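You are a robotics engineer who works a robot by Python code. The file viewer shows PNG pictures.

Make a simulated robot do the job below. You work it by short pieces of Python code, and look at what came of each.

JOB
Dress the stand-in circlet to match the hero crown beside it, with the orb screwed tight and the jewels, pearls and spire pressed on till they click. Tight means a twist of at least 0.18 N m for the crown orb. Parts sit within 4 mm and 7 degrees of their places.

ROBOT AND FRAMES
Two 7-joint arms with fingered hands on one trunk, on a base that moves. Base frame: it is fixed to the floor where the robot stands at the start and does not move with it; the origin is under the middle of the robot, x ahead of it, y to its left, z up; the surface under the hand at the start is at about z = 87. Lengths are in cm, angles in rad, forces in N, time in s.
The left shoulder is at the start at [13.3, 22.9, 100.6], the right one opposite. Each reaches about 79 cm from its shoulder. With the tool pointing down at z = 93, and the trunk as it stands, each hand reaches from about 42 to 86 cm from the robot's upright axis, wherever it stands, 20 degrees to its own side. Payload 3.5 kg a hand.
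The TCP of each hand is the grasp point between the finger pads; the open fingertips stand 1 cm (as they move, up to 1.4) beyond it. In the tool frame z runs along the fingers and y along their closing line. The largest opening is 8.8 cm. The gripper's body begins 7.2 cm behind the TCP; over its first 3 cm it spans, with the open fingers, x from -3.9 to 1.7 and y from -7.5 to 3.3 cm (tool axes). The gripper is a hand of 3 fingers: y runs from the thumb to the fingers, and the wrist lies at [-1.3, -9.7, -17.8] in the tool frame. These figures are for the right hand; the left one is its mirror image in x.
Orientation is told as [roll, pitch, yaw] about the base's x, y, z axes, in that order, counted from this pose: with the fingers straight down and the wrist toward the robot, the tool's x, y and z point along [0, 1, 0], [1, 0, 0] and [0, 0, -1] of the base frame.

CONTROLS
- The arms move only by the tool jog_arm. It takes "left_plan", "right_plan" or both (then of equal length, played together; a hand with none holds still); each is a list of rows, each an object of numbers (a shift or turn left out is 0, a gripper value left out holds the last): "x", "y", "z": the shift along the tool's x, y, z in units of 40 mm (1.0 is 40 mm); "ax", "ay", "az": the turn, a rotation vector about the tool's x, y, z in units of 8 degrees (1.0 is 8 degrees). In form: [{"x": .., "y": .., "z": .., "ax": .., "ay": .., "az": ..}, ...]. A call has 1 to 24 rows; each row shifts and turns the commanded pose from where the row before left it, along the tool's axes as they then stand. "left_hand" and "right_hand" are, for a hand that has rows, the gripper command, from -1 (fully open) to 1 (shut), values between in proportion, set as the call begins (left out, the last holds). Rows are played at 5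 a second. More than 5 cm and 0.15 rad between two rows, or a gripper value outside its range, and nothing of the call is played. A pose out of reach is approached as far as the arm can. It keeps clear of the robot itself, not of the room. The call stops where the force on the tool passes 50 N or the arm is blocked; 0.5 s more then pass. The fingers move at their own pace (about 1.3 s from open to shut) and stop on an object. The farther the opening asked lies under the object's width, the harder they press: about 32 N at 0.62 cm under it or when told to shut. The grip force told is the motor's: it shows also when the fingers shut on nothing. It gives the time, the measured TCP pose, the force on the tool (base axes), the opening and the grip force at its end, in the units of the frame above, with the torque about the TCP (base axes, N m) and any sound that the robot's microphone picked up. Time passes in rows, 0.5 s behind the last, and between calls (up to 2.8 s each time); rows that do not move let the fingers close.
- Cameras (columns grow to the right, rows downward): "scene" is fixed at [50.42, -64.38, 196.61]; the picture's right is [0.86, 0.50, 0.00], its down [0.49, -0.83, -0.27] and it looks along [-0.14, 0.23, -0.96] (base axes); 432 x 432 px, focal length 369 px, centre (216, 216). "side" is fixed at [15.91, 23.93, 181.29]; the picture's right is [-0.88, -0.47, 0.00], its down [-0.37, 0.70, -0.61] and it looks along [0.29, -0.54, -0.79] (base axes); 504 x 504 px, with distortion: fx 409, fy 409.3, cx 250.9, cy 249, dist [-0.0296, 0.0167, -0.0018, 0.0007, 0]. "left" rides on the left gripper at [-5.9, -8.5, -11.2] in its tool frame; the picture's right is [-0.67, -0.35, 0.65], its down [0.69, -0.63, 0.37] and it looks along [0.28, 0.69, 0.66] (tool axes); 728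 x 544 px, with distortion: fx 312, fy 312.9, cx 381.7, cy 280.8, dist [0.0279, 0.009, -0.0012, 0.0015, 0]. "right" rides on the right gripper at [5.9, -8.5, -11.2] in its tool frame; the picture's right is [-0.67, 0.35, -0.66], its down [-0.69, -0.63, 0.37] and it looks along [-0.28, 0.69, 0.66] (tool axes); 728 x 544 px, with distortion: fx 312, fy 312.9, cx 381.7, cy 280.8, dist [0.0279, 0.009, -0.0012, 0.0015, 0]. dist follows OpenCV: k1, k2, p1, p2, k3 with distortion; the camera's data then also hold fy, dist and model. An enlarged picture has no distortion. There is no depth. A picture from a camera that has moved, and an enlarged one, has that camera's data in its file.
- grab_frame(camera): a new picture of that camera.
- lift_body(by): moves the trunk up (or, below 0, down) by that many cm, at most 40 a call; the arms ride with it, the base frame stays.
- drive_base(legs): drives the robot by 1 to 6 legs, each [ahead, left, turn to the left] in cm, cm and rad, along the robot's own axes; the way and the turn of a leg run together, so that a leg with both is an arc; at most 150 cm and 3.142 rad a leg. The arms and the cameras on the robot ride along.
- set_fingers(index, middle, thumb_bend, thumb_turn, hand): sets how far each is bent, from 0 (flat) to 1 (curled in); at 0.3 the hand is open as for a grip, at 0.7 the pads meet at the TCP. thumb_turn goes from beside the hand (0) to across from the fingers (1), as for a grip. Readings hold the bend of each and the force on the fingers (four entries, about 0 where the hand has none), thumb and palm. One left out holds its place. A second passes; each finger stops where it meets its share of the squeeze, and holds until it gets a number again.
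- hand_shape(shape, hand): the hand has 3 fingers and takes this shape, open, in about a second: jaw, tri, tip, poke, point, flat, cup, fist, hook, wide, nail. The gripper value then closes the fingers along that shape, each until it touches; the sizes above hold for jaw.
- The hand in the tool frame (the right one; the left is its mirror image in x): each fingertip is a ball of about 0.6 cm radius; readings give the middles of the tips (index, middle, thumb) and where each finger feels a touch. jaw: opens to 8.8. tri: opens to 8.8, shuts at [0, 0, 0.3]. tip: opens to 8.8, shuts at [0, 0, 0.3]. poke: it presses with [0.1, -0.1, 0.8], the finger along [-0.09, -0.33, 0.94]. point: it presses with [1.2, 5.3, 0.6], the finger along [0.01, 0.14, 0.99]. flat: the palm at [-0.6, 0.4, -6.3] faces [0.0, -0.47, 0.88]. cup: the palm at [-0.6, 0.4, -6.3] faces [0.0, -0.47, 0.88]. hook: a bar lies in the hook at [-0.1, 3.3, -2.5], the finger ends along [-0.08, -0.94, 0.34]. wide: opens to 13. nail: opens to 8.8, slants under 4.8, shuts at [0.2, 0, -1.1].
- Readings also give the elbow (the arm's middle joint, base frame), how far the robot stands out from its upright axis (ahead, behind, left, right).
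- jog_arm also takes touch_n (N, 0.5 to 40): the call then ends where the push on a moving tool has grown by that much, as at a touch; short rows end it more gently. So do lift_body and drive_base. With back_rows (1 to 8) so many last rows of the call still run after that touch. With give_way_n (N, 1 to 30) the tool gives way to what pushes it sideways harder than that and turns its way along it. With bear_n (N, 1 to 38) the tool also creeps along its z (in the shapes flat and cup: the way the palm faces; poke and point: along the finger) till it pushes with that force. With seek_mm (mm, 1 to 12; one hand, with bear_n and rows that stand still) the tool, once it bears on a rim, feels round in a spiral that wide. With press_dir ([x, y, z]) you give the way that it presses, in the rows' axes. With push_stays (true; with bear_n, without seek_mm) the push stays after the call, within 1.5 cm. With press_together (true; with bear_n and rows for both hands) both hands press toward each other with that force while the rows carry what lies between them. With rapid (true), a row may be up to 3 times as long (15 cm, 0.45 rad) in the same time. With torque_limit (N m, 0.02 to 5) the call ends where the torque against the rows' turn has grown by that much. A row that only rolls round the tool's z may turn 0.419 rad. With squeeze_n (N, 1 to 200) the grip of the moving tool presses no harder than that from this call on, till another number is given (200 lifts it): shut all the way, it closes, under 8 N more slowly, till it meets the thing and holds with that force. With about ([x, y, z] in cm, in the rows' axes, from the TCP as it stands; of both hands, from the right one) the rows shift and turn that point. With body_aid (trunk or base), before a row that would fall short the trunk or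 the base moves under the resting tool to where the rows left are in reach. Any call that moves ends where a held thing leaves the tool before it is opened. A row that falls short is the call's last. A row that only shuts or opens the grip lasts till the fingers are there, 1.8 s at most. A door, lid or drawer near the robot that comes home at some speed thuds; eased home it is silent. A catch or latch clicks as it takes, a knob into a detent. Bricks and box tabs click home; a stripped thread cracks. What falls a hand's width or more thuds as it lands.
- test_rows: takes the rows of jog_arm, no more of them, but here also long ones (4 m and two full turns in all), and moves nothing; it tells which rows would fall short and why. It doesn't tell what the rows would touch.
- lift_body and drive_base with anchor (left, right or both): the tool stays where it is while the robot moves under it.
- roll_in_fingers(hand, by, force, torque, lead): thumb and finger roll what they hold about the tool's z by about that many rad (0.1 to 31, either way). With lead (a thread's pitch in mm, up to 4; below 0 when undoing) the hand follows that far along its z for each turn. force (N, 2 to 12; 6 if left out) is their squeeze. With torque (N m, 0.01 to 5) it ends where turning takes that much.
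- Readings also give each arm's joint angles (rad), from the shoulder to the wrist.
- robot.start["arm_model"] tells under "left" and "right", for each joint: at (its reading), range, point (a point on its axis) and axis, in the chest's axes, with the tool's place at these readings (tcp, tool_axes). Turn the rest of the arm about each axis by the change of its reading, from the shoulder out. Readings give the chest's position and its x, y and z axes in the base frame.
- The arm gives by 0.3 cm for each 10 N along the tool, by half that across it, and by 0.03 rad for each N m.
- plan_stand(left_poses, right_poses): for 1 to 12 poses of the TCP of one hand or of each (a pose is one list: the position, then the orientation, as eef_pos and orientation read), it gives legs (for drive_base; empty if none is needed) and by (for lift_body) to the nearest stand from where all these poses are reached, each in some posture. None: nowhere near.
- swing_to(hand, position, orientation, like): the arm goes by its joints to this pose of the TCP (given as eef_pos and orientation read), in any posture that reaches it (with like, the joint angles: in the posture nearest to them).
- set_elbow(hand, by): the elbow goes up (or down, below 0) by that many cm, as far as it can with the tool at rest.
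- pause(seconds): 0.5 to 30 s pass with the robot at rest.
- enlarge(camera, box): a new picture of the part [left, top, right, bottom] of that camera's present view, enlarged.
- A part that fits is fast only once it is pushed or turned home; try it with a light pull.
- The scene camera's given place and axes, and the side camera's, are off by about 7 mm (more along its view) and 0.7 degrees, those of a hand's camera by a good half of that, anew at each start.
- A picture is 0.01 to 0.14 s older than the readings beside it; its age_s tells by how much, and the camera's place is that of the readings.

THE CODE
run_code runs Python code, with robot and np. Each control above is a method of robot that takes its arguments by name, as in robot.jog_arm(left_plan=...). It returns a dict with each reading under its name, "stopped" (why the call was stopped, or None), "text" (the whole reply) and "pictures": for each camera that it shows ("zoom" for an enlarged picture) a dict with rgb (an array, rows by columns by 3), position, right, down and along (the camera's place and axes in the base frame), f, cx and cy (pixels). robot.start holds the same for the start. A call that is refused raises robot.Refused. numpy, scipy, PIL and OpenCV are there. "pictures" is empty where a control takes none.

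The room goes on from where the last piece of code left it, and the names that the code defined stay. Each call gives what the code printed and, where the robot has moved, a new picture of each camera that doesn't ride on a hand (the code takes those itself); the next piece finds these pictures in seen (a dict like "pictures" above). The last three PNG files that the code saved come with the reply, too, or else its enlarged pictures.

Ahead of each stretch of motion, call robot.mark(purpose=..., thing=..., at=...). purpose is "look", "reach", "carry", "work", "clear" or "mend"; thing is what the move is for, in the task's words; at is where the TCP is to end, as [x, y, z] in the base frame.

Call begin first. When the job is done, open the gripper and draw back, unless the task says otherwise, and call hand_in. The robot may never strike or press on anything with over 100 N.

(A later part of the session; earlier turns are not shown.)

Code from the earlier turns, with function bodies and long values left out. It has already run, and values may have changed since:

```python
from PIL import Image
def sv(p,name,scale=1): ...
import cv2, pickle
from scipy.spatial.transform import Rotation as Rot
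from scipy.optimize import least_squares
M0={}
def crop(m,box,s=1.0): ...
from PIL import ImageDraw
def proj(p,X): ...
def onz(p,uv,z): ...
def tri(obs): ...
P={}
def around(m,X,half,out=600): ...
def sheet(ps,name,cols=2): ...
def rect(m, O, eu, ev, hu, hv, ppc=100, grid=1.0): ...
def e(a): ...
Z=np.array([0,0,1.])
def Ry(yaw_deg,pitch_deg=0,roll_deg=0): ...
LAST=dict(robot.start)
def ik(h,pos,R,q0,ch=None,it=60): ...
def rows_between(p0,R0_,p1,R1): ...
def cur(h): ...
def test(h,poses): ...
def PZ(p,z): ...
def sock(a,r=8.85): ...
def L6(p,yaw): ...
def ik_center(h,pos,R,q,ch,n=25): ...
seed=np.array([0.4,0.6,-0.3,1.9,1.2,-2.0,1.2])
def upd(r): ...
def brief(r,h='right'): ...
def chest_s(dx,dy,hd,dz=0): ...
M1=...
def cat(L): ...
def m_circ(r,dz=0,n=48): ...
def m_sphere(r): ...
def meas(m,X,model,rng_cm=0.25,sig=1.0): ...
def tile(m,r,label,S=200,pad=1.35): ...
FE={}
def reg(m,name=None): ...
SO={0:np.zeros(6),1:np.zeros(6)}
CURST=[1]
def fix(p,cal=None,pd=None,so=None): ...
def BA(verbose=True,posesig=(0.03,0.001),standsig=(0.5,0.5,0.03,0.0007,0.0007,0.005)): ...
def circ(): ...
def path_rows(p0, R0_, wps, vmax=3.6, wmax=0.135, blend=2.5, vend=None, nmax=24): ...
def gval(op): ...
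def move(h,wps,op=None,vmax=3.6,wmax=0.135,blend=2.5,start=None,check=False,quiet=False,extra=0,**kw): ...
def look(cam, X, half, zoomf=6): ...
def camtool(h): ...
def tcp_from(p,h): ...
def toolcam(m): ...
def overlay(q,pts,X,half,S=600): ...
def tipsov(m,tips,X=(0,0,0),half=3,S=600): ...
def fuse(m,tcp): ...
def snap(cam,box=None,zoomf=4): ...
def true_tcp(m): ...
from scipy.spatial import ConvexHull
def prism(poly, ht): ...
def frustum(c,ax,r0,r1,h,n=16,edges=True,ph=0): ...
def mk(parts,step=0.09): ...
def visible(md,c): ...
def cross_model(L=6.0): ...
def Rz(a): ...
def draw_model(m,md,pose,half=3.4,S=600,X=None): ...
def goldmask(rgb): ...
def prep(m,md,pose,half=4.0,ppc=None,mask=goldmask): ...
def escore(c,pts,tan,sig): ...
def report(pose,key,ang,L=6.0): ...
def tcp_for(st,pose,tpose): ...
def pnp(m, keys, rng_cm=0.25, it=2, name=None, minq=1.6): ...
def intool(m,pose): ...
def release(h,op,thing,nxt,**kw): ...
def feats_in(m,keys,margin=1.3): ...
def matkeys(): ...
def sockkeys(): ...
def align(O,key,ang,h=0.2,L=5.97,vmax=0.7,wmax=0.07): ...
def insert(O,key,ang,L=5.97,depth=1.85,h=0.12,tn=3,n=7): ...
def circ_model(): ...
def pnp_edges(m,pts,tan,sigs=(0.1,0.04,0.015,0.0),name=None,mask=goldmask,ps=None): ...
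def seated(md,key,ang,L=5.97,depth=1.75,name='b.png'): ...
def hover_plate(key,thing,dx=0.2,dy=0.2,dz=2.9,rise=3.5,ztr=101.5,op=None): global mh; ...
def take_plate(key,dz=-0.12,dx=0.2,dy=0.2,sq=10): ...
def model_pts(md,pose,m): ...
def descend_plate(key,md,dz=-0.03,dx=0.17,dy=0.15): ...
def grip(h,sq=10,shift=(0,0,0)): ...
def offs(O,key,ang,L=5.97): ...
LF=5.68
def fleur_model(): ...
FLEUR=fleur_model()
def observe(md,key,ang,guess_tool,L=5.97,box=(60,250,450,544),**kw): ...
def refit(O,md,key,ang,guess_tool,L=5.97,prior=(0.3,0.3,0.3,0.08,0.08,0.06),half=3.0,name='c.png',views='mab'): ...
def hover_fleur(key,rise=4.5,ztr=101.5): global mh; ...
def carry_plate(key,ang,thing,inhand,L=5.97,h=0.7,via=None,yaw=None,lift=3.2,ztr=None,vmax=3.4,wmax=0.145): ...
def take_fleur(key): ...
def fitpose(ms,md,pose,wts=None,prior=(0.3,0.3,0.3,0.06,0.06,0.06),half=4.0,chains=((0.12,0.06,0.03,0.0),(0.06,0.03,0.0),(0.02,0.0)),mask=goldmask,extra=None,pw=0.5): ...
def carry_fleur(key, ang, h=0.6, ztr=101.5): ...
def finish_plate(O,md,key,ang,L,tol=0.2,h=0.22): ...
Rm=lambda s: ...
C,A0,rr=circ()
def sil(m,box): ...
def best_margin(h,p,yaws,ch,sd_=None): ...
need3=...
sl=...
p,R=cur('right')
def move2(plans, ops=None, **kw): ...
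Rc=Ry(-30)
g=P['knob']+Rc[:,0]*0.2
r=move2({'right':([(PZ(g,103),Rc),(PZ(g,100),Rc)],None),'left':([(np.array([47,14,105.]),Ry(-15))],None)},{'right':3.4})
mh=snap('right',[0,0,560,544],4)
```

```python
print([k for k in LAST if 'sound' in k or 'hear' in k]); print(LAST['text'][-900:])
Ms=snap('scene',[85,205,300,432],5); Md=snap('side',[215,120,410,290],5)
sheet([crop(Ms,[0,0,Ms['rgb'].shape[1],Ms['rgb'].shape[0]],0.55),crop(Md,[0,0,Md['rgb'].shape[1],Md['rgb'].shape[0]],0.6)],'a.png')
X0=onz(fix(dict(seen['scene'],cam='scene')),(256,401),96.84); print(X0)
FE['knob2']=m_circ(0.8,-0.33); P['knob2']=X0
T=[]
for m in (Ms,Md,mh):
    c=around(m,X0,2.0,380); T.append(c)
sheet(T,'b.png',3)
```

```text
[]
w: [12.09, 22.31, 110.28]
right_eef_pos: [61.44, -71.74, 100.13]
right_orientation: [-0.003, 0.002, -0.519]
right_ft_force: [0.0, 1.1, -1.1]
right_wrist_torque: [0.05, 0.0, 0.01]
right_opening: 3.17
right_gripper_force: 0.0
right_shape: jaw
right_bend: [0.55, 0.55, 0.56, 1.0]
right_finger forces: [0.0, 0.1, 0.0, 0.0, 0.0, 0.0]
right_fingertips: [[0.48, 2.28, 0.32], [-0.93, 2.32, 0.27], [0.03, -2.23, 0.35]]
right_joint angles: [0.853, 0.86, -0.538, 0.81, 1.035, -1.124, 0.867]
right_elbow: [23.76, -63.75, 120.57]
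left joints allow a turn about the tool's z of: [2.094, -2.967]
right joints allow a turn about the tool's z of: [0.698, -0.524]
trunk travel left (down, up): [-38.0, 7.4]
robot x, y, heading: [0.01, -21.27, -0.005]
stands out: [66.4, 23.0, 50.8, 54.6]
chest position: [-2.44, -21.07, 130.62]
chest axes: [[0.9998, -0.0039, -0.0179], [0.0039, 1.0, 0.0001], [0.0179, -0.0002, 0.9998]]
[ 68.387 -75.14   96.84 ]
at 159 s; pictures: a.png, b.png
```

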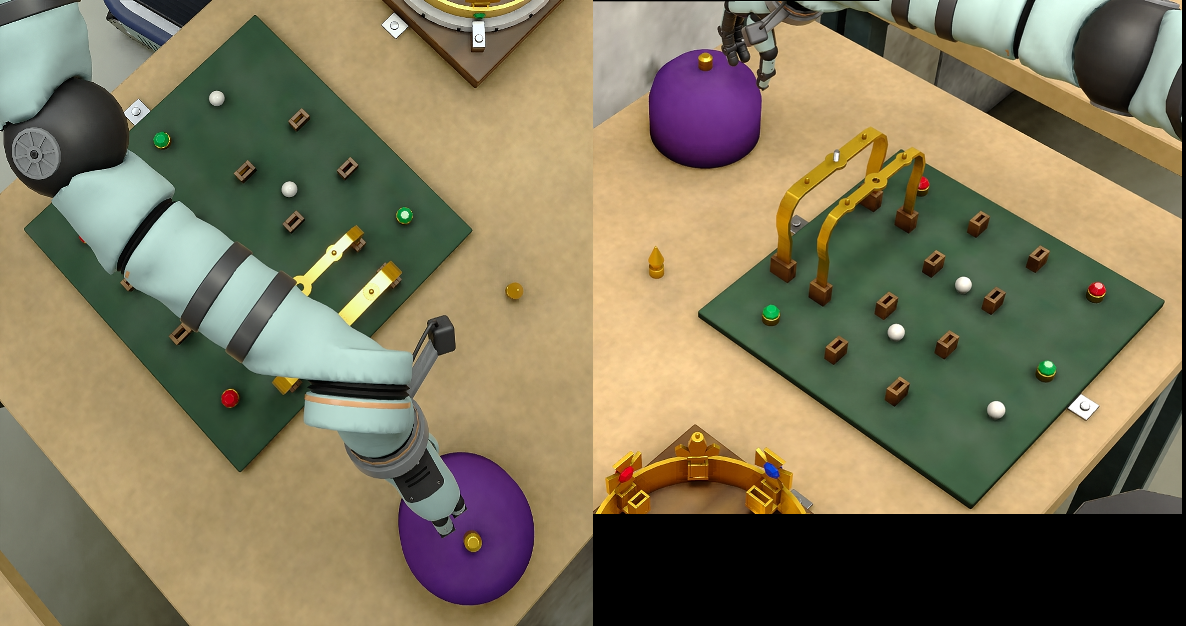

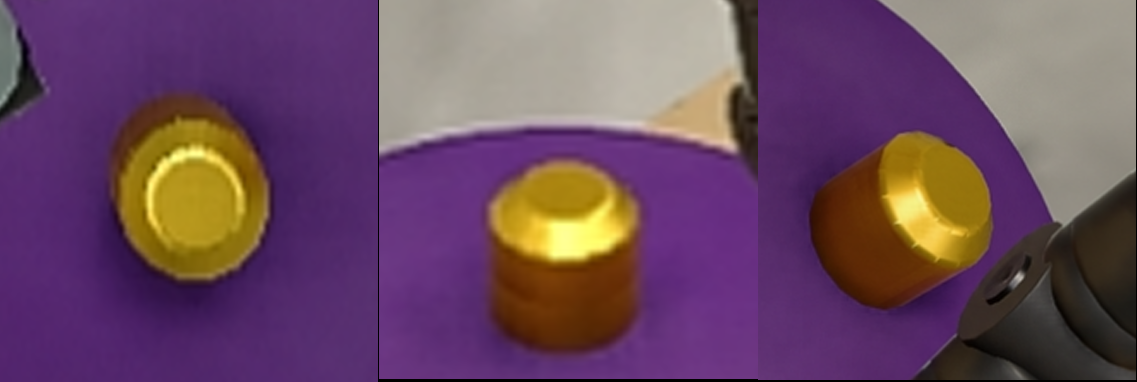

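```python
P['knob2']=tri([(fix(T[0]),(195,199)),(fix(T[1]),(564-380,187))])[0]; print(P['knob2'], tri([(fix(T[2]),(952-760,197)),(fix(T[0]),(195,199))]))
need3['cap']=(PZ(P['knob2'],96.3),[-45,-30,-15]); need3['capup']=(PZ(P['knob2'],107),[-45,-30,-15])
print(' '*20+' '.join('%8s'%k for k in need3))
for st in [(0,-21,15,0),(0,-21,20,0),(0,-21,25,0),(2,-23,12,0),(0,-21,15,-6),(0,-21,10,-10),(2,-22,0,-12)]:
    ch=chest_s(*st); s=''
    for k,(p,ys) in need3.items():
        b=best_margin('right',p,ys,ch); s+=' %4.2f/%d  '%(b[0],b[2]) if b[1] is not None else '    --   '
    print('%-19s'%(st,),s)
g=P['knob2']+Rc[:,0]*0.2
print(test('right',[(PZ(g,100),Rc),(PZ(g,96.4),Rc)])['text'])
print(robot.plan_stand(right_poses=[L6(PZ(g,96.4),-30),L6(PZ(C,109),20)])['text'])
```

```text
[ 68.45  -75.144  96.904] (array([ 68.417, -75.194,  96.78 ]), array([0.046, 0.046]))
                         cap    capup    spire     wide      nar       G1       pA       R1       R2     Ccap       Cw     Cwup       Cn      top     j180     p225     p135
(0, -21, 15, 0)         --    0.54/4   1.09/2   0.68/4   0.49/4   0.15/1   0.31/1   0.19/1   0.83/1   0.24/4   0.25/6   0.06/7   0.40/4   0.36/4   0.28/4   0.44/4   0.76/4  
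(0, -21, 20, 0)      0.27/4   0.70/4   1.15/2   0.63/4   0.45/4   0.12/1   0.18/1   0.21/1   0.69/1   0.16/4   0.25/4      --    0.32/4   0.28/4   0.20/4   0.36/4   0.67/4  
(0, -21, 25, 0)      0.54/4   0.82/4   1.20/2   0.60/4   0.42/4   0.19/1   0.12/1   0.23/1   0.57/1   0.08/4   0.18/4      --    0.24/4   0.20/4   0.13/4   0.29/4   0.59/4  
(2, -23, 12, 0)      0.46/4   0.78/4   1.05/2   0.60/4   0.41/4   0.17/1   0.28/4   0.18/1   0.84/1   0.24/7   0.25/6   0.05/7   0.41/4   0.36/4   0.29/4   0.44/4   0.75/2  
(0, -21, 15, -6)     0.38/4   0.60/4   1.14/2   0.59/4   0.40/4   0.20/1   0.17/4   0.23/1   0.79/1   0.21/4      --    0.14/7   0.35/4   0.35/4   0.22/4   0.35/4   0.68/4  
(0, -21, 10, -10)       --    0.28/4   1.11/2   0.61/4   0.41/4   0.22/4   0.09/4   0.31/1   0.86/1   0.30/4   0.11/7   0.20/7   0.43/4   0.44/4   0.29/4   0.39/4   0.74/4  
(2, -22, 0, -12)        --       --    0.98/2   0.63/4   0.43/4   0.17/4   0.05/4   0.37/4   0.84/4   0.42/4   0.17/7   0.24/7   0.54/4   0.56/4   0.39/4   0.49/4   0.62/2  
right hand would fall short: row 1, 2 (row 1: the arm is stretched; short by 4.9 cm and 0.0 rad; the last pose is in reach with the trunk moved by -15.0 cm; with body_aid the robot looks for a place from which the rows are in reach)
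right fingertips at the last pose, as now bent (base frame): [[70.8, -75.8, 96.1], [70.1, -77.0, 96.1], [66.6, -73.9, 96.1]]
legs: [[7.5, -7.5, 0.0]]
by: -20.0
at 159 s; pictures: scene, side
```

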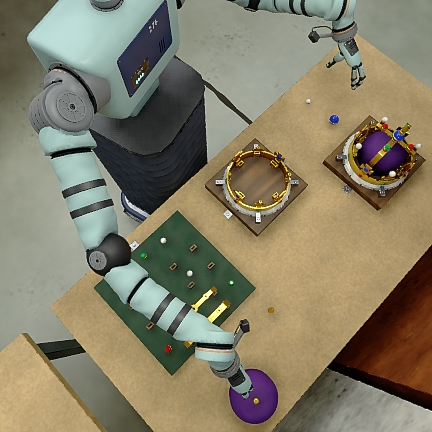

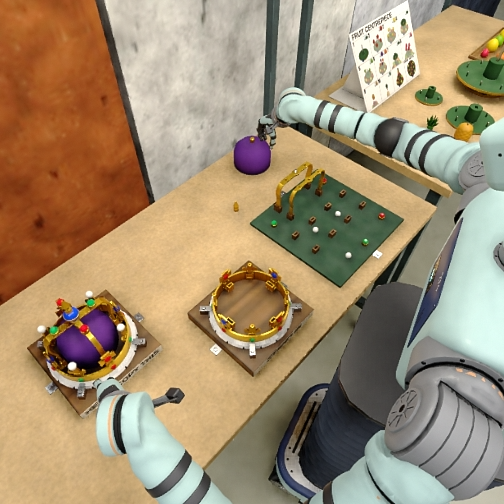

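```python
P['knob2'][2]=96.84
g=P['knob2']+Rc[:,0]*0.2
robot.mark(purpose='reach',thing='cap',at=[float(g[0]),float(g[1]),96.45])
r=upd(robot.lift_body(by=-18,anchor='both')); brief(r); print(r['chest position'],r['chest axes'],r['right_joint angles'],r['right_elbow'],r['left_eef_pos'],r['left_elbow'])
print(test('right',[(PZ(g,100),Rc),(PZ(g,96.4),Rc)])['text'])
r=move('right',[(PZ(g,100.2),Rc),(PZ(g,99.2),Rc)],vmax=2.5,blend=1.0,check=True)
KN=mk([frustum((0,0,-1.6),(0,0,1),0.8,0.8,1.27,24),frustum((0,0,-0.33),(0,0,1),0.8,0.48,0.33,24)],0.06)
def knob_pts(X): 
    a=cat([m_circ(0.8,-0.33),m_circ(0.48,0)]); return a[0]+X,a[1]
mh=look('right',P['knob2'],3,4); a=look('scene',P['knob2'],3); b=look('side',P['knob2'],3)
sheet([overlay(fix(m),knob_pts(P['knob2'])[0],P['knob2'],2.5,380)[0] for m in (mh,a,b)],'a.png',3)
```

```text
t 162.3 stopped: None | pos [61.39, -71.71, 100.27] rpy [ -0.06   0.   -29.74] F [0.5, 0.1, -0.4] T [0.02, 0.01, -0.02] open 3.17 grip 0.1
[2.31, -20.99, 112.31] [[0.9851, -0.0039, -0.1718], [0.0039, 1.0, 0.0001], [0.1718, -0.0008, 0.9851]] [1.023, 1.218, -0.379, 1.283, 1.407, -1.691, 1.143] [25.04, -69.37, 108.93] [47.13, 14.44, 104.94] [18.7, 29.84, 104.74]
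every row is in reach
right fingertips at the last pose, as now bent (base frame): [[70.8, -75.8, 95.9], [70.1, -77.0, 95.9], [66.6, -73.9, 95.9]]
t 164.5 stopped: None | pos [68.7, -75.07, 99.04] rpy [  0.17  -0.17 -30.25] F [0.1, 0.7, 0.4] T [-0.02, -0.05, -0.04] open 3.17 grip 0.0
    right joints allow a turn about the tool's z of : [0.524, -0.349]
   rows 6 err [ 0.15  -0.099 -0.16 ] deg [ 0.06 -0.23 -0.25] q [1.363, 0.977, -0.463, 0.588, 1.189, -1.414, 0.714] tips [[0.48, 2.28, 0.32], [-0.93, 2.32, 0.27], [0.03, -2.23, 0.35]]
at 164 s; pictures: scene, side, a.png
```

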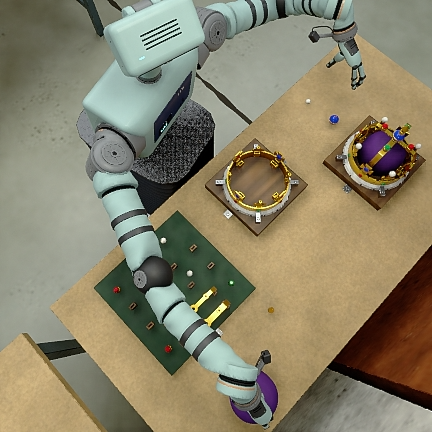

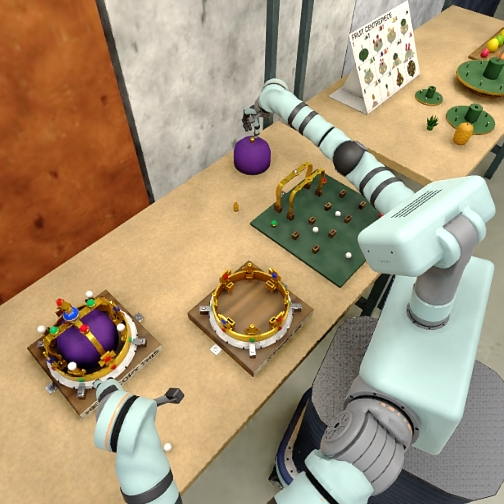

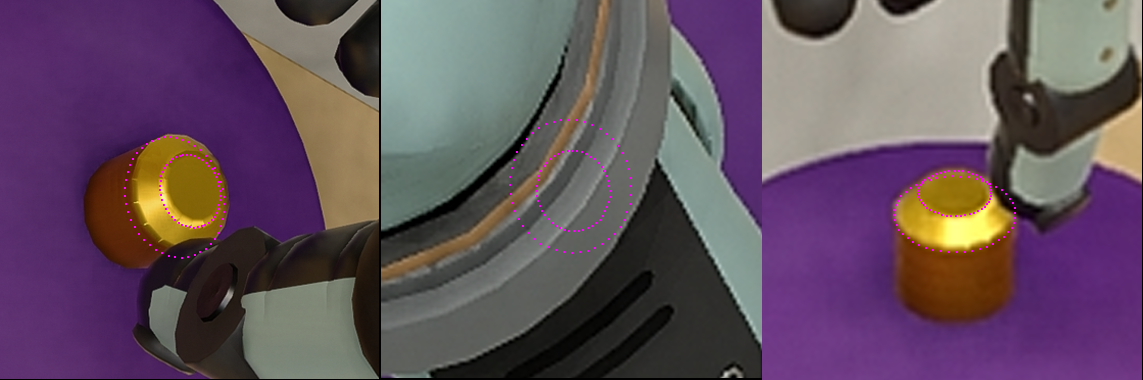

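```python
def knob_pts(X): 
    a=cat([m_circ(0.775,-0.32),m_circ(0.47,0)]); return a[0]+X,a[1]
pnp_edges(mh,*knob_pts(P['knob2']),ps=(0.1,0.0012))
st=true_tcp(mh); print(st[0])
r=move('right',[(PZ(g,98.2),Rc),(PZ(g,96.5),Rc)],vmax=1.3,start=st,touch_n=4)
r=grip('right',15)
robot.mark(purpose='carry',thing='cap',at=[float(C[0]),float(C[1]),99.4])
p,R=cur('right')
r=move('right',[(p+Z*2.5,R)],vmax=1.2); print(r['right_finger forces'])
m=look('right',cur('right')[0],3,4); b=look('side',cur('right')[0]-Z*5,8,4)
sheet([around(m,cur('right')[0],2.5,450),around(b,cur('right')[0]-Z*5,8,450)],'a.png')
```

```text
pnp [-0.081  0.07  -0.01 ] [ 0.3 -0.1 -0.2] n 96 score 77
[ 68.605 -75.019  99.127]
t 165.9 stopped: None | pos [68.48, -74.99, 96.36] rpy [ -0.34   0.06 -30.37] F [-0.7, 0.1, 0.1] T [-0.03, -0.01, 0.02] open 3.17 grip 0.0
    right joints allow a turn about the tool's z of : [0.524, -0.349]
   rows 3 err [-0.07  -0.019 -0.14 ] deg [-0.27  0.22 -0.37] q [1.309, 0.967, -0.464, 0.613, 1.173, -1.375, 0.723] tips [[0.48, 2.28, 0.32], [-0.93, 2.32, 0.27], [0.03, -2.23, 0.35]]
grip: F [-0.02, -0.04, 0.16] [0.9, 0.8, 0.1] open 1.13 grip 9.4 ff [2.2, 2.1, 0.0, 0.1, 4.2, 0.0] touch [[0.33, 0.7, 0.27], [-0.67, 0.84, 0.24], [0.01, -0.67, 0.23]] tips [[0.55, 0.96, 0.33], [-0.94, 1.06, 0.29], [-0.05, -1.13, 0.17]] None
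t 168.5 stopped: None | pos [68.5, -74.93, 98.86] rpy [ -0.29   0.06 -30.25] F [-0.5, 0.4, -0.8] T [-0.03, 0.01, 0.02] open 0.84 grip 15.3
    right_touch : [[0.34, 0.71, 0.26], [-0.84, 0.91, 0.35], [-0.06, -0.52, 0.22]]
    right joints allow a turn about the tool's z of : [0.524, -0.349]
   rows 3 err [ 0.02  0.04 -0.01] deg [0. 0. 0.] q [1.358, 0.974, -0.456, 0.595, 1.18, -1.424, 0.719] tips [[0.64, 1.01, 0.27], [-0.95, 1.12, 0.32], [-0.06, -0.88, 0.2]]
[6.3, 5.9, 0.0, 0.0, 12.8, 0.0]
at 168 s; pictures: scene, side, a.png
```

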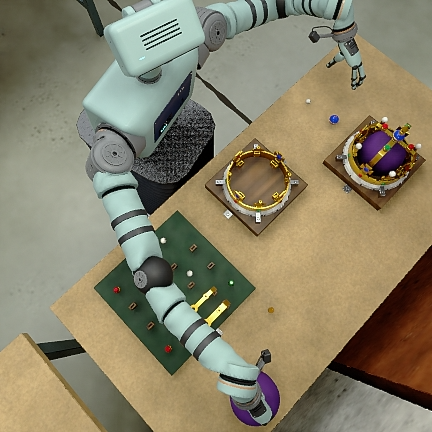

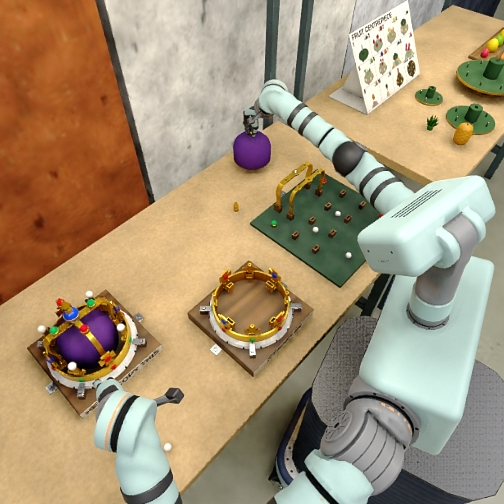

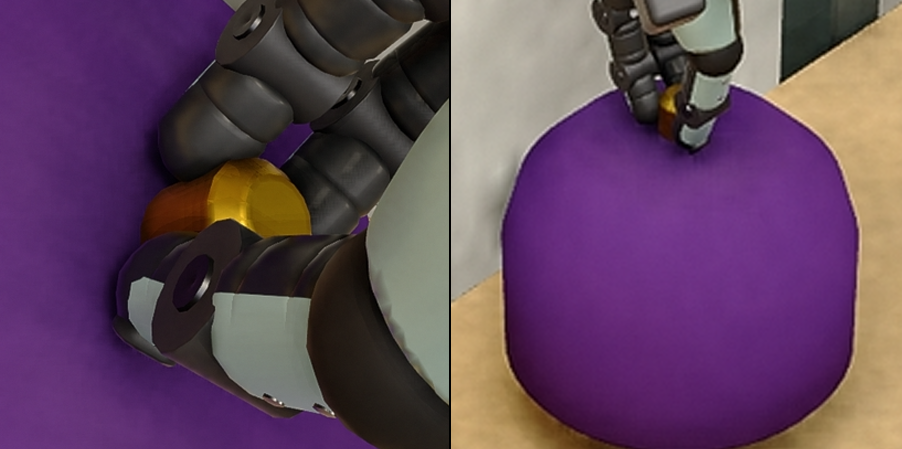

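```python
p,R=cur('right')
r=move('right',[(np.array([66,-66,104.]),Ry(-24)),(np.array([58,-38,111.]),Ry(5))],vmax=3.0,check=True)
r=upd(robot.lift_body(by=18,anchor='both')); brief(r); print(r['chest position'],r['right_finger forces'])
Rn=Ry(35); tg=C-Rn@np.array([-0.17,0.2,0])
r=move('right',[(PZ(tg,111),Rn),(PZ(tg,106.0),Rn)],vmax=2.6,check=True); print(r['right_finger forces'])
X=PZ(C,98); a=look('scene',X,12,5); b=look('side',X,12,5); m=snap('right',[0,100,560,544],3)
sheet([around(a,X,12,560),around(b,X,12,560)],'a.png'); sv(m,'b.png',0.5)
```

```text
t 172.8 stopped: None | pos [57.96, -38.06, 111.21] rpy [0.29 0.34 5.44] F [0.4, -0.2, -1.1] T [0.03, 0.02, -0.01] open 0.88 grip 15.0
    right_touch : [[0.24, 0.57, 0.19], [-0.84, 0.89, 0.31], [-0.18, -0.59, 0.21]]
    right joints allow a turn about the tool's z of : [1.571, -1.745]
   rows 16 err [-0.04 -0.06  0.21] deg [0.25 0.37 0.44] q [1.484, 0.909, -0.588, 1.686, 1.822, -2.157, 1.527] tips [[0.44, 0.79, 0.24], [-0.92, 1.16, 0.34], [-0.06, -0.88, 0.2]]
t 176.2 stopped: None | pos [57.82, -38.02, 111.13] rpy [0.29 0.34 5.44] F [-0.5, 0.2, -0.9] T [-0.03, 0.05, 0.01] open 0.89 grip 14.6
    right_touch : [[0.23, 0.54, 0.23], [-0.78, 0.87, 0.31], [-0.19, -0.6, 0.18]]
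[-2.39, -20.87, 130.65] [5.3, 10.0, 0.1, 0.1, 12.2, 0.0]
t 179.2 stopped: None | pos [40.16, -21.82, 105.93] rpy [-0.17  0.06 35.12] F [0.1, -0.3, -0.4] T [-0.01, 0.02, 0.0] open 0.98 grip 15.0
    right_touch : [[0.18, 0.66, 0.14], [-0.9, 0.81, 0.24], [-0.17, -0.55, 0.27]]
    right joints allow a turn about the tool's z of : [0.873, -2.793]
   rows 13 err [ 0.093  0.068 -0.07 ] deg [-0.17 -0.05  0.12] q [0.859, 0.539, -0.899, 2.073, 1.18, -1.768, 1.3] tips [[0.46, 0.69, 0.24], [-1.09, 1.07, 0.18], [-0.06, -0.88, 0.2]]
[4.0, 9.9, 0.0, 0.0, 11.6, 0.0]
at 179 s; pictures: scene, side, a.png, b.png
```

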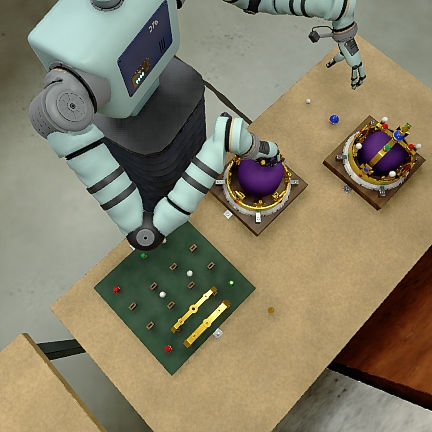

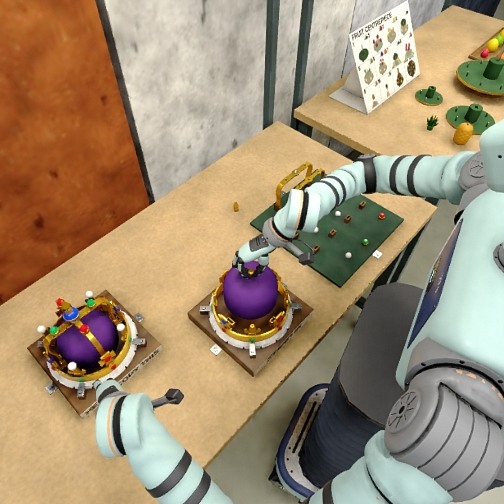

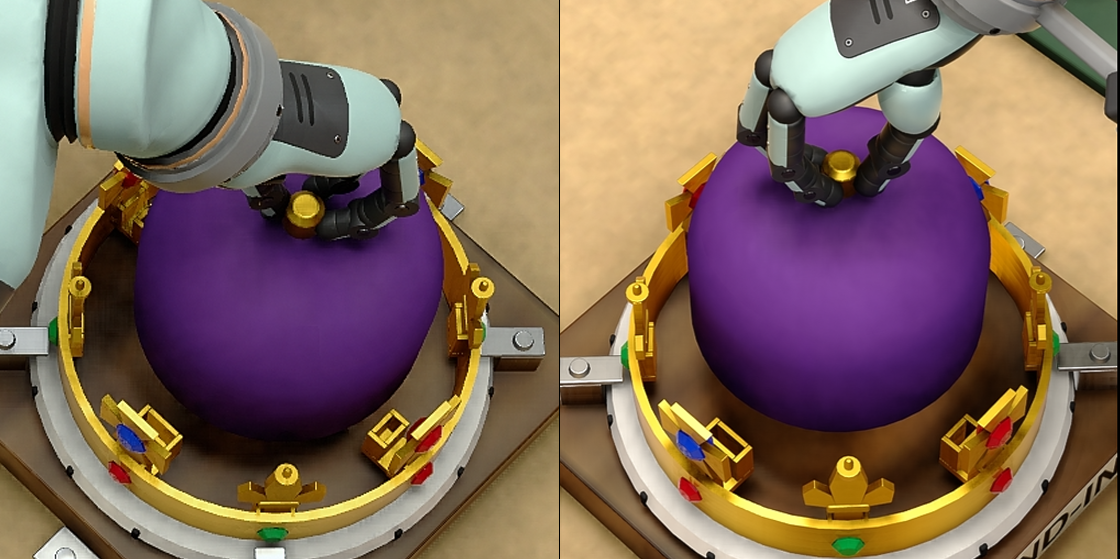

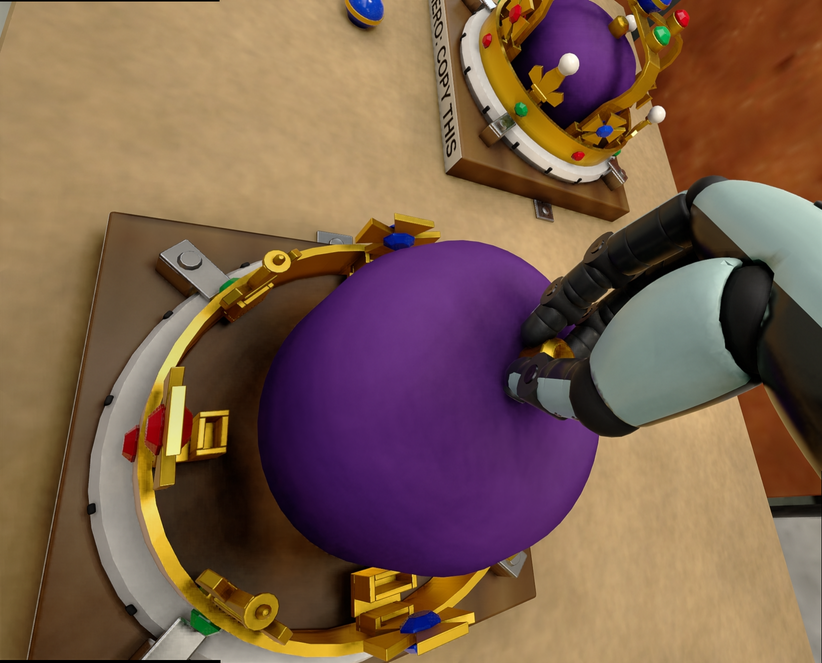

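```python
def purple_ct(c):
    r,g,b=[c['rgb'][...,i].astype(float) for i in range(3)]; mk_=((b>g*1.25+3)&(r>g*1.05)&(b<r*2.2)).astype(np.uint8)
    mk_=cv2.morphologyEx(mk_,cv2.MORPH_OPEN,np.ones((3,3))); ct=max(cv2.findContours(mk_,cv2.RETR_EXTERNAL,cv2.CHAIN_APPROX_NONE)[0],key=cv2.contourArea)[:,0].astype(float)
    return ct[::max(1,len(ct)//150)]
CZ=np.array([0,1.5,3.5,5.2,6.6,7.8,8.7,9.3]); TH=np.linspace(0,2*np.pi,48,endpoint=False)
def cap_hull(q,pose,rs):
    p,R=pose; X=np.concatenate([np.stack([r*np.cos(TH),r*np.sin(TH),0*TH+z-10.96],1) for z,r in zip(CZ,rs)])@R.T+p
    uv=proj(q,X); return ConvexHull(uv),uv
def cap_res(q,ct,pose,rs):
    h,_=cap_hull(q,pose,rs); return (ct@h.equations[:,:2].T+h.equations[:,2]).max(1)*((pose[0]-q['position'])@q['along'])/q['f']
stand_views=[(fix(around(M0['scene'],PZ(P['knob'],91),9,500)),P['knob']),(fix(around(M1['side'],PZ(P['knob'],91),9,500)),P['knob']),(fix(around(Md,PZ(P['knob2'],91),9,500)),P['knob2'])]
cts=[purple_ct(q) for q,_ in stand_views]; r0=np.array([6.3,6.35,6.3,6.0,5.3,4.2,2.8,1.2])
s=least_squares(lambda rs:np.concatenate([cap_res(q,ct,(k,np.eye(3)),rs)/0.05 for (q,k),ct in zip(stand_views,cts)]+[(rs-r0)/0.5]),r0,loss='cauchy'); CR=s.x; print(CR,np.median(np.abs(s.fun))*0.05)
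def fit_cap(vs,p0):
    qs_=[fix(v) for v in vs]; cts=[purple_ct(q) for q in qs_]
    ps=lambda x:(p0+x[:3],Rot.from_rotvec([x[3],x[4],0]).as_matrix())
    x=np.zeros(5)
    for sc in (0.3,0.05):
        s=least_squares(lambda x:np.concatenate([cap_res(q,ct,ps(x),CR)/sc for q,ct in zip(qs_,cts)]+[x/[.5,.5,.2,.1,.1]]),x,loss='cauchy',x_scale=[1,1,1,.1,.1]); x=s.x
    pose=ps(x); ims=[]
    for q in qs_:
        h,uv=cap_hull(q,pose,CR); im=Image.fromarray(q['rgb']); d=ImageDraw.Draw(im); d.line([tuple(v) for v in uv[list(h.vertices)+[h.vertices[0]]]],fill=(0,255,255)); ims.append(im.resize((380,380)))
    print('knob',pose[0]-C,'bottom',pose[0]-pose[1][:,2]*10.96-C,'tilt',np.degrees(x[3:])); sheet(ims,'a.png',3); return pose
pnp_edges(m,*circ_model(),ps=(0.12,0.002))
st=true_tcp(m); X=st[0]-Z*5
cp=fit_cap([around(a,X,9,500),around(b,X,9,500),around(m,X,9,500)],st[0]+st[1]@np.array([-0.3,0.1,-0.45]))
```

```text
[5.891 6.369 6.3   6.357 5.951 5.199 2.8   1.2  ] 0.026348216932228354
pnp [-0.014  0.03   0.094] [ 0.3 -0.5  1.4] n 1536 score 674
knob [ 0.448 -0.559 12.429] bottom [0.098 0.027 1.49 ] tilt [3.063 1.831]
at 179 s; pictures: a.png
```

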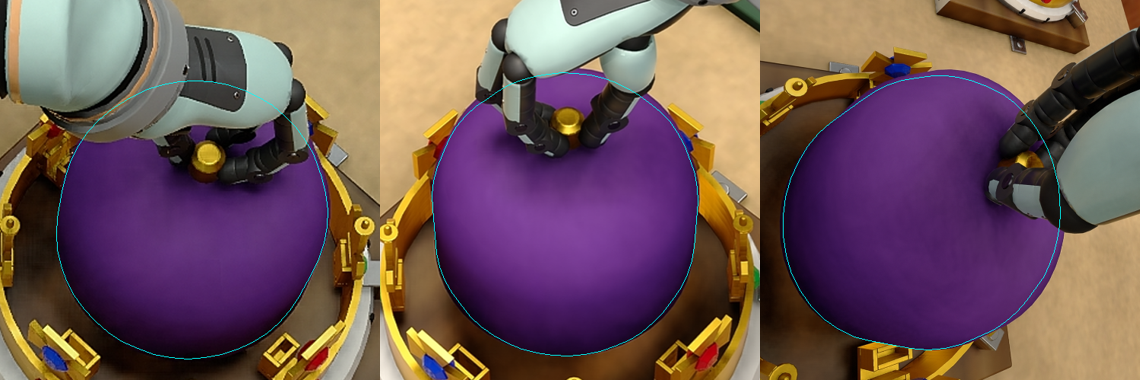

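```python
def knob_fix(vs,X):
    obs=[];T=[]
    for v in vs:
        r_=meas(v,X,cat([m_circ(0.775,-0.32),m_circ(0.47,0)]),0.6); obs.append((fix(v),r_['uv'])); T.append(tile(v,r_,'k',190))
    return tri(obs),T
(K,res_),T=knob_fix([a,b],st[0]+st[1]@np.array([-0.3,0.1,-0.45])); print(K-C,res_,st[1].T@(K-st[0]))
qs_=[fix(around(v,X,9,500)) for v in (a,b,m)]; ct2=[purple_ct(q) for q in qs_]
CZ=np.array([0,1.5,3.5,5.0,6.2,7.2,8.0,8.7,9.3]); r0=np.array([6.3,6.35,6.35,6.3,6.0,5.4,4.6,3.4,1.5])
def f(x):
    pose=(K,Rot.from_rotvec([x[0],x[1],0]).as_matrix()); rs=x[2:]
    return np.concatenate([cap_res(q,ct,(k,np.eye(3)),rs)/0.08 for (q,k),ct in zip(stand_views,cts)]+[cap_res(q,ct,pose,rs)/0.08 for q,ct in zip(qs_,ct2)]+[(rs-r0)/0.4])
s=least_squares(f,np.r_[0,0,r0],loss='cauchy',x_scale=[.1,.1]+[1]*9); CR=s.x[2:]; cp=(K,Rot.from_rotvec([*s.x[:2],0]).as_matrix())
print(CR,np.degrees(s.x[:2]),'bottom',cp[0]-cp[1][:,2]*10.96-C)
ims=[]
for q in qs_:
    h,uv=cap_hull(q,cp,CR); im=Image.fromarray(q['rgb']); d=ImageDraw.Draw(im); d.line([tuple(v) for v in uv[list(h.vertices)+[h.vertices[0]]]],fill=(0,255,255)); ims.append(im.resize((380,380)))
sheet(ims,'a.png',3); sheet(T,'b.png',2)
```

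```text
[ 0.196 -0.289 12.96 ] [0.008 0.008] [-0.557  0.127 -0.372]
[6.157 6.379 6.35  6.38  6.033 5.679 4.931 3.4   1.5  ] [1.312 0.119] bottom [ 0.173 -0.038  2.003]
at 179 s; pictures: a.png, b.png
```

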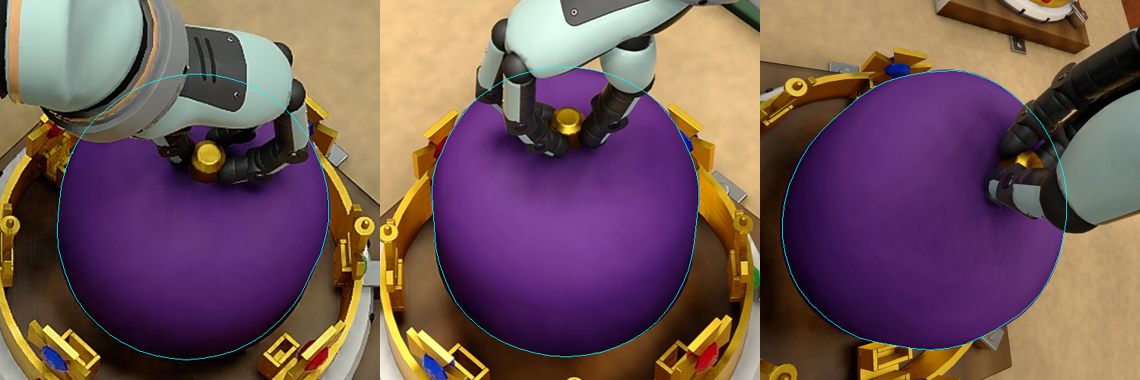

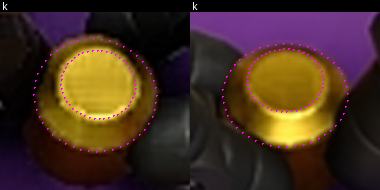

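```python
w1=tcp_for(st,cp,(C+Z*(10.96+1.0),np.eye(3))); w2=(w1[0]-Z*5.2,w1[1])
rows,_=path_rows(*st,[w1,w2],vmax=0.7,blend=0.3)
rows+=[rows_between(*w2,w2[0]-Z*0.2,w2[1])]*5
r=upd(robot.jog_arm(right_plan=rows,touch_n=2.5)); brief(r); print(len(rows),r['right_finger forces'])
X=PZ(C,98); a=look('scene',X,11,5); b=look('side',X,11,5)
(K,res_),T=knob_fix([a,b],PZ(C,cur('right')[0][2]+0.45)); print(K-C,K,res_)
sheet([around(a,X,11,500),around(b,X,11,500)],'a.png')
```

```text
t 182.4 stopped: stopped in row 11 (right hand): the force on the tool changed by as much as was asked; the commanded pose now lies on the row's line, as far along as the tool got | pos [40.08, -21.51, 100.53] rpy [-1.2   0.23 35.07] F [0.4, 0.2, -0.9] T [0.02, 0.03, -0.01] open 0.93 grip 14.8
    right_touch : [[0.21, 0.48, 0.15], [-0.8, 0.81, 0.19], [-0.17, -0.59, 0.14]]
    right joints allow a turn about the tool's z of : [1.222, -5.061]
    stopped in row 11 (right hand) : the force on the tool changed by as much as was asked; the commanded pose now lies on the row's line, as far along as the tool got
16 [5.5, 11.5, 0.0, 0.0, 11.8, 0.1]
[ 0.082 -0.014  7.554] [ 40.41  -21.927 101.071] [0.008 0.008]
at 182 s; pictures: scene, side, a.png
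```

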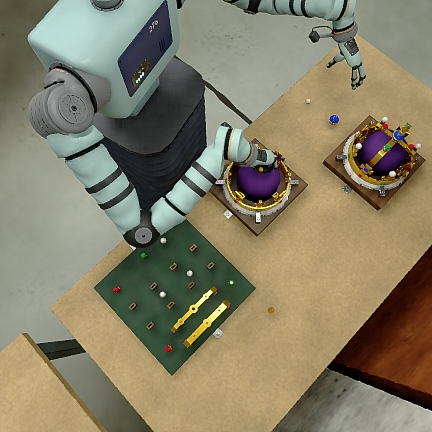

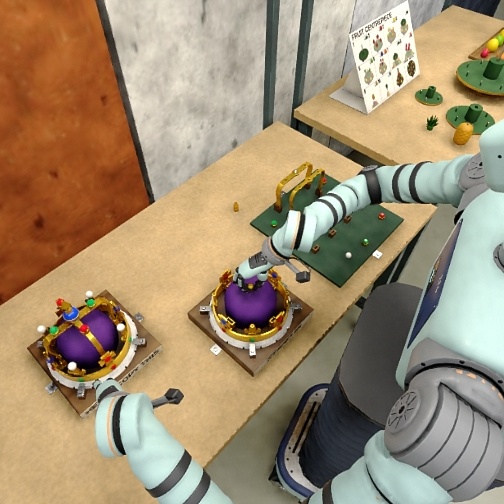

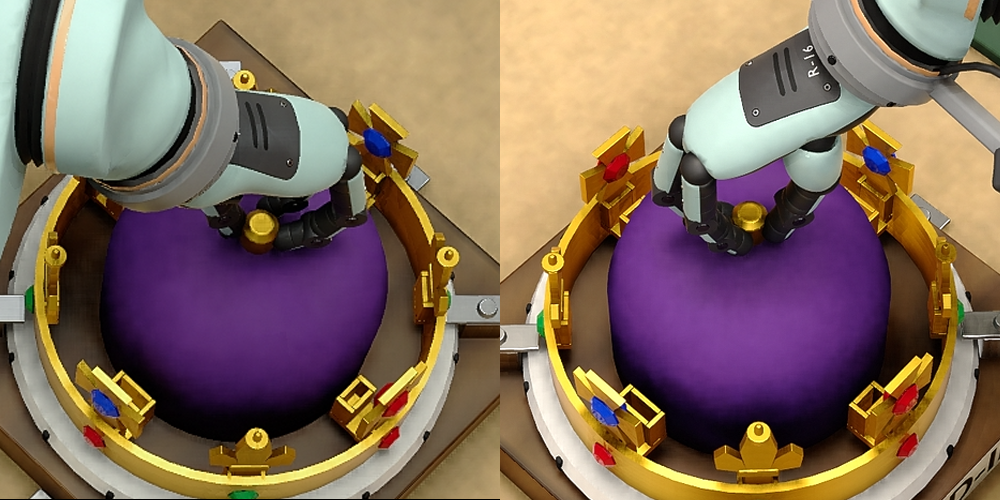

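```python
Hc=np.mean([P[k] for k in('hpW','hpN','hpE','hpS')],0); print(Hc,P['cS'],P['cE'],P['bS'],P['hbW'])
ims=[]
for v in (M0['left'],M1['left'],m):
    pts=np.concatenate([knob_pts(PZ(Hc,101.07))[0]])
    ims.append(overlay(fix(v),pts,PZ(Hc,100.5),3,380)[0])
sheet(ims,'a.png',3)
```

```text
[69.011  4.624 98.28 ] [ 48.47  -35.891  88.757] [ 54.278 -13.829  88.835] [ 46.267 -32.122  91.247] [58.794 -1.344 91.38 ]
at 182 s; pictures: a.png
```

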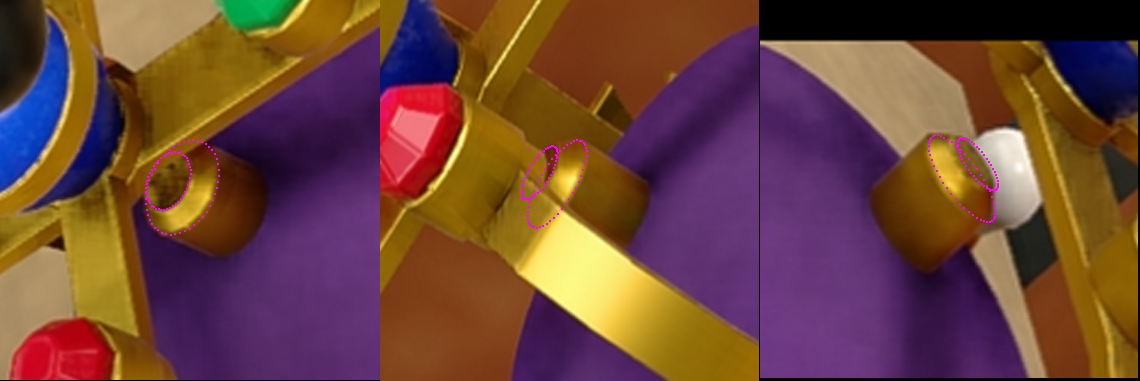

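```python
r=release('right',3.2,'cap',4); print(r['right_opening'])
p,R=cur('right'); Rg=Ry(A0)
WC=PZ(P['wS'],97.92); NC=PZ(P['nH'],98.36)
g=WC+e(A0+90)*(-2.45)
robot.mark(purpose='reach',thing='wide arch',at=[float(g[0]),float(g[1]),98.0])
r=move('right',[(p+Z*4,R),(PZ(g+np.array([-1,8,0]),104.5),Rg),(PZ(g,104),Rg),(PZ(g,101.5),Rg)],check=True)
(K,res_),T=knob_fix([look('scene',PZ(C,101),2),look('side',PZ(C,101),2)],PZ(C,101.07)); print('cap knob',K-C)
mh=snap('right',[100,100,600,544],4)
sheet([rect(M0['scene'],WC,e(A0+90),e(A0+180),9,2,65,0.5),rect(M0['scene'],NC,e(A0+90),e(A0+180),9,2,65,0.5)],'a.png',1)
sv(mh,'b.png',0.45)
```

```text
3.16
t 187.8 stopped: None | pos [47.6, -67.93, 101.68] rpy [ -0.23   0.46 -14.73] F [-0.3, -0.2, 0.2] T [-0.02, 0.01, -0.01] open 3.17 grip 0.1
    right joints allow a turn about the tool's z of : [1.571, -1.92]
   rows 17 err [-0.295 -0.162  0.18 ] deg [-0.11  0.5   0.02] q [0.319, 1.255, -0.389, 1.681, 1.196, -1.171, 1.018] tips [[0.52, 2.07, 0.33], [-0.99, 2.23, 0.34], [0.01, -2.35, 0.15]]
cap knob [ 0.047 -0.157  7.569]
at 188 s; pictures: scene, side, a.png, b.png
```

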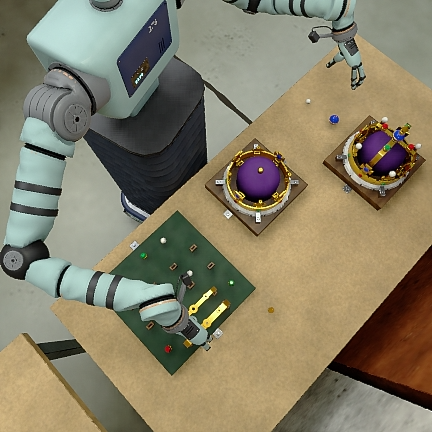

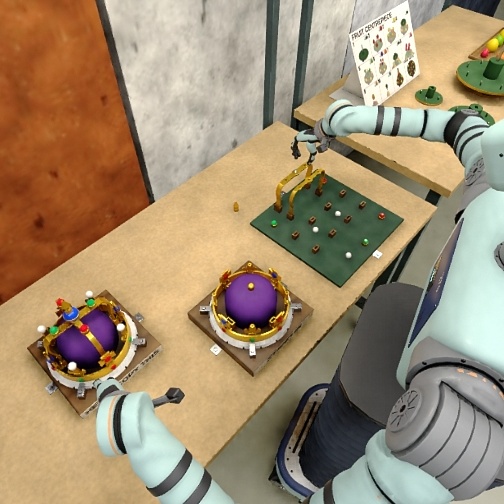

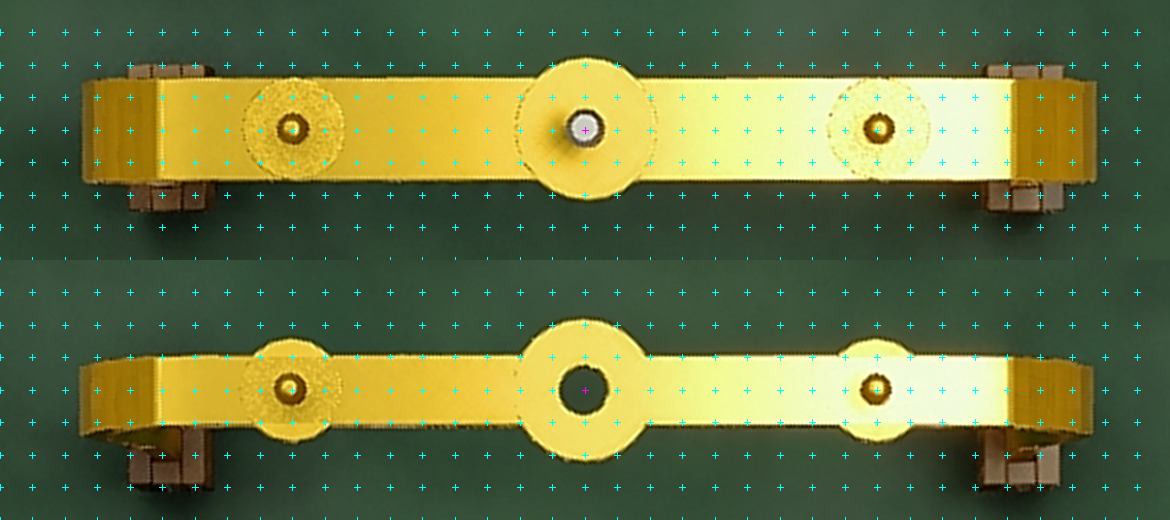

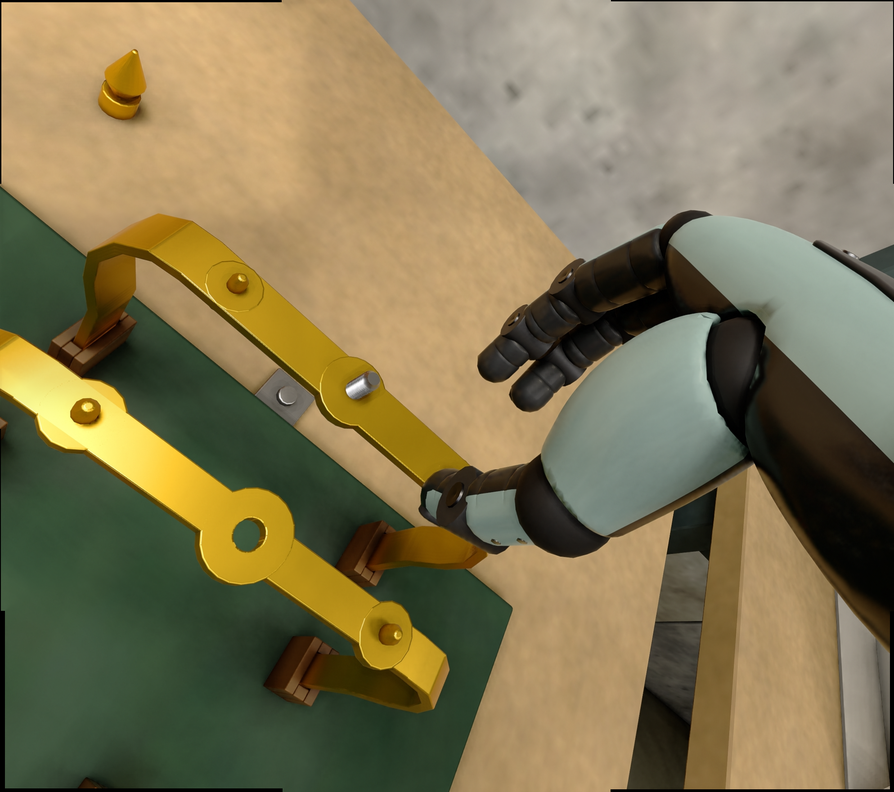

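```python
def box(c,h):
    Vv=np.array([[c[0]+a*h[0],c[1]+b*h[1],c[2]+d*h[2]] for b in(-1,1) for a,d in((-1,-1),(1,-1),(1,1),(-1,1))]); n=4
    return dict(V=Vv,E=[(i,(i+1)%n) for i in range(n)]+[(n+i,n+(i+1)%n) for i in range(n)]+[(i,n+i) for i in range(n)],H=ConvexHull(Vv).equations)
def arch_model(w,L,narrow):
    # part frame: x along the arch, y across, z up, origin on top in the middle
    ps=[box((0,0,-0.2),(6.56,w/2,0.2)),frustum((0,0,-0.4),(0,0,1),1.1,1.1,0.401,32)]
    for s in(-1,1):
        ps.append(box((s*7.2,0,-L+2.2),(0.19,w/2,2.2)))
        ps.append(frustum((s*4.5,0,-0.4),(0,0,1),0.79,0.79,0.401,24,narrow))
        ps.append(frustum((s*4.5,0,0),(0,0,1),0.19,0.19,0.45,10,False))
    md=mk(ps,0.12)
    if narrow:
        a=m_circ(0.37,0.002,20); md['pts']=np.r_[md['pts'],a[0]]; md['tan']=np.r_[md['tan'],a[1]]
    k=~((np.abs(np.abs(md['pts'][:,0])-7.2)<0.25)&(md['pts'][:,2]>-L+4.35)); md['pts']=md['pts'][k]; md['tan']=md['tan'][k]
    return md
LW,LN=10.71,11.14
WIDE=arch_model(1.6,LW,False); NARROW=arch_model(1.1,LN,True)
def fit_arch(ms,md,pose,prior=(0.3,0.3,0.3,0.05,0.05,0.05),**kw): return fitpose(ms,md,pose,prior=prior,half=11.5,**kw)
Ra=Rz(A0-90)
fW=fit_arch([M0['scene'],M1['side']],WIDE,(WC,Ra),prior=(0.2,0.2,0.2,0.01,0.01,0.01),chains=((0.06,0.02,0.0),)); fN=fit_arch([M0['scene'],M1['side']],NARROW,(NC,Ra),prior=(0.2,0.2,0.2,0.01,0.01,0.01),chains=((0.06,0.02,0.0),))
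for f_ in (fW,fN): print(f_[0],np.degrees(Rot.from_matrix(Ra.T@f_[1]).as_rotvec()))
pw=[model_pts(md,f_,mh) for md,f_ in((WIDE,fW),(NARROW,fN))]; pts=np.concatenate([a[0] for a in pw]); tan=np.concatenate([a[1] for a in pw]); k=pts[:,2]>89.3
pnp_edges(mh,pts[k],tan[k],name='a.png',ps=(0.1,0.0012))
sheet([draw_model(M1['side'],WIDE,fW,10,520),draw_model(M1['side'],NARROW,fN,10,520)],'b.png')
print(true_tcp(mh)[0],cur('right')[0])
```

```text
scores [1251]
scores [1094]
[ 48.498 -65.386  97.895] [-0.233  0.19  -0.022]
[ 43.658 -64.106  98.313] [-0.141  0.042  0.024]
pnp [ 0.04   0.01  -0.036] [2.4 1.5 0.8] n 919 score 784
[ 47.578 -67.993 101.702] [ 47.6  -67.93 101.68]
at 188 s; pictures: a.png, b.png
```

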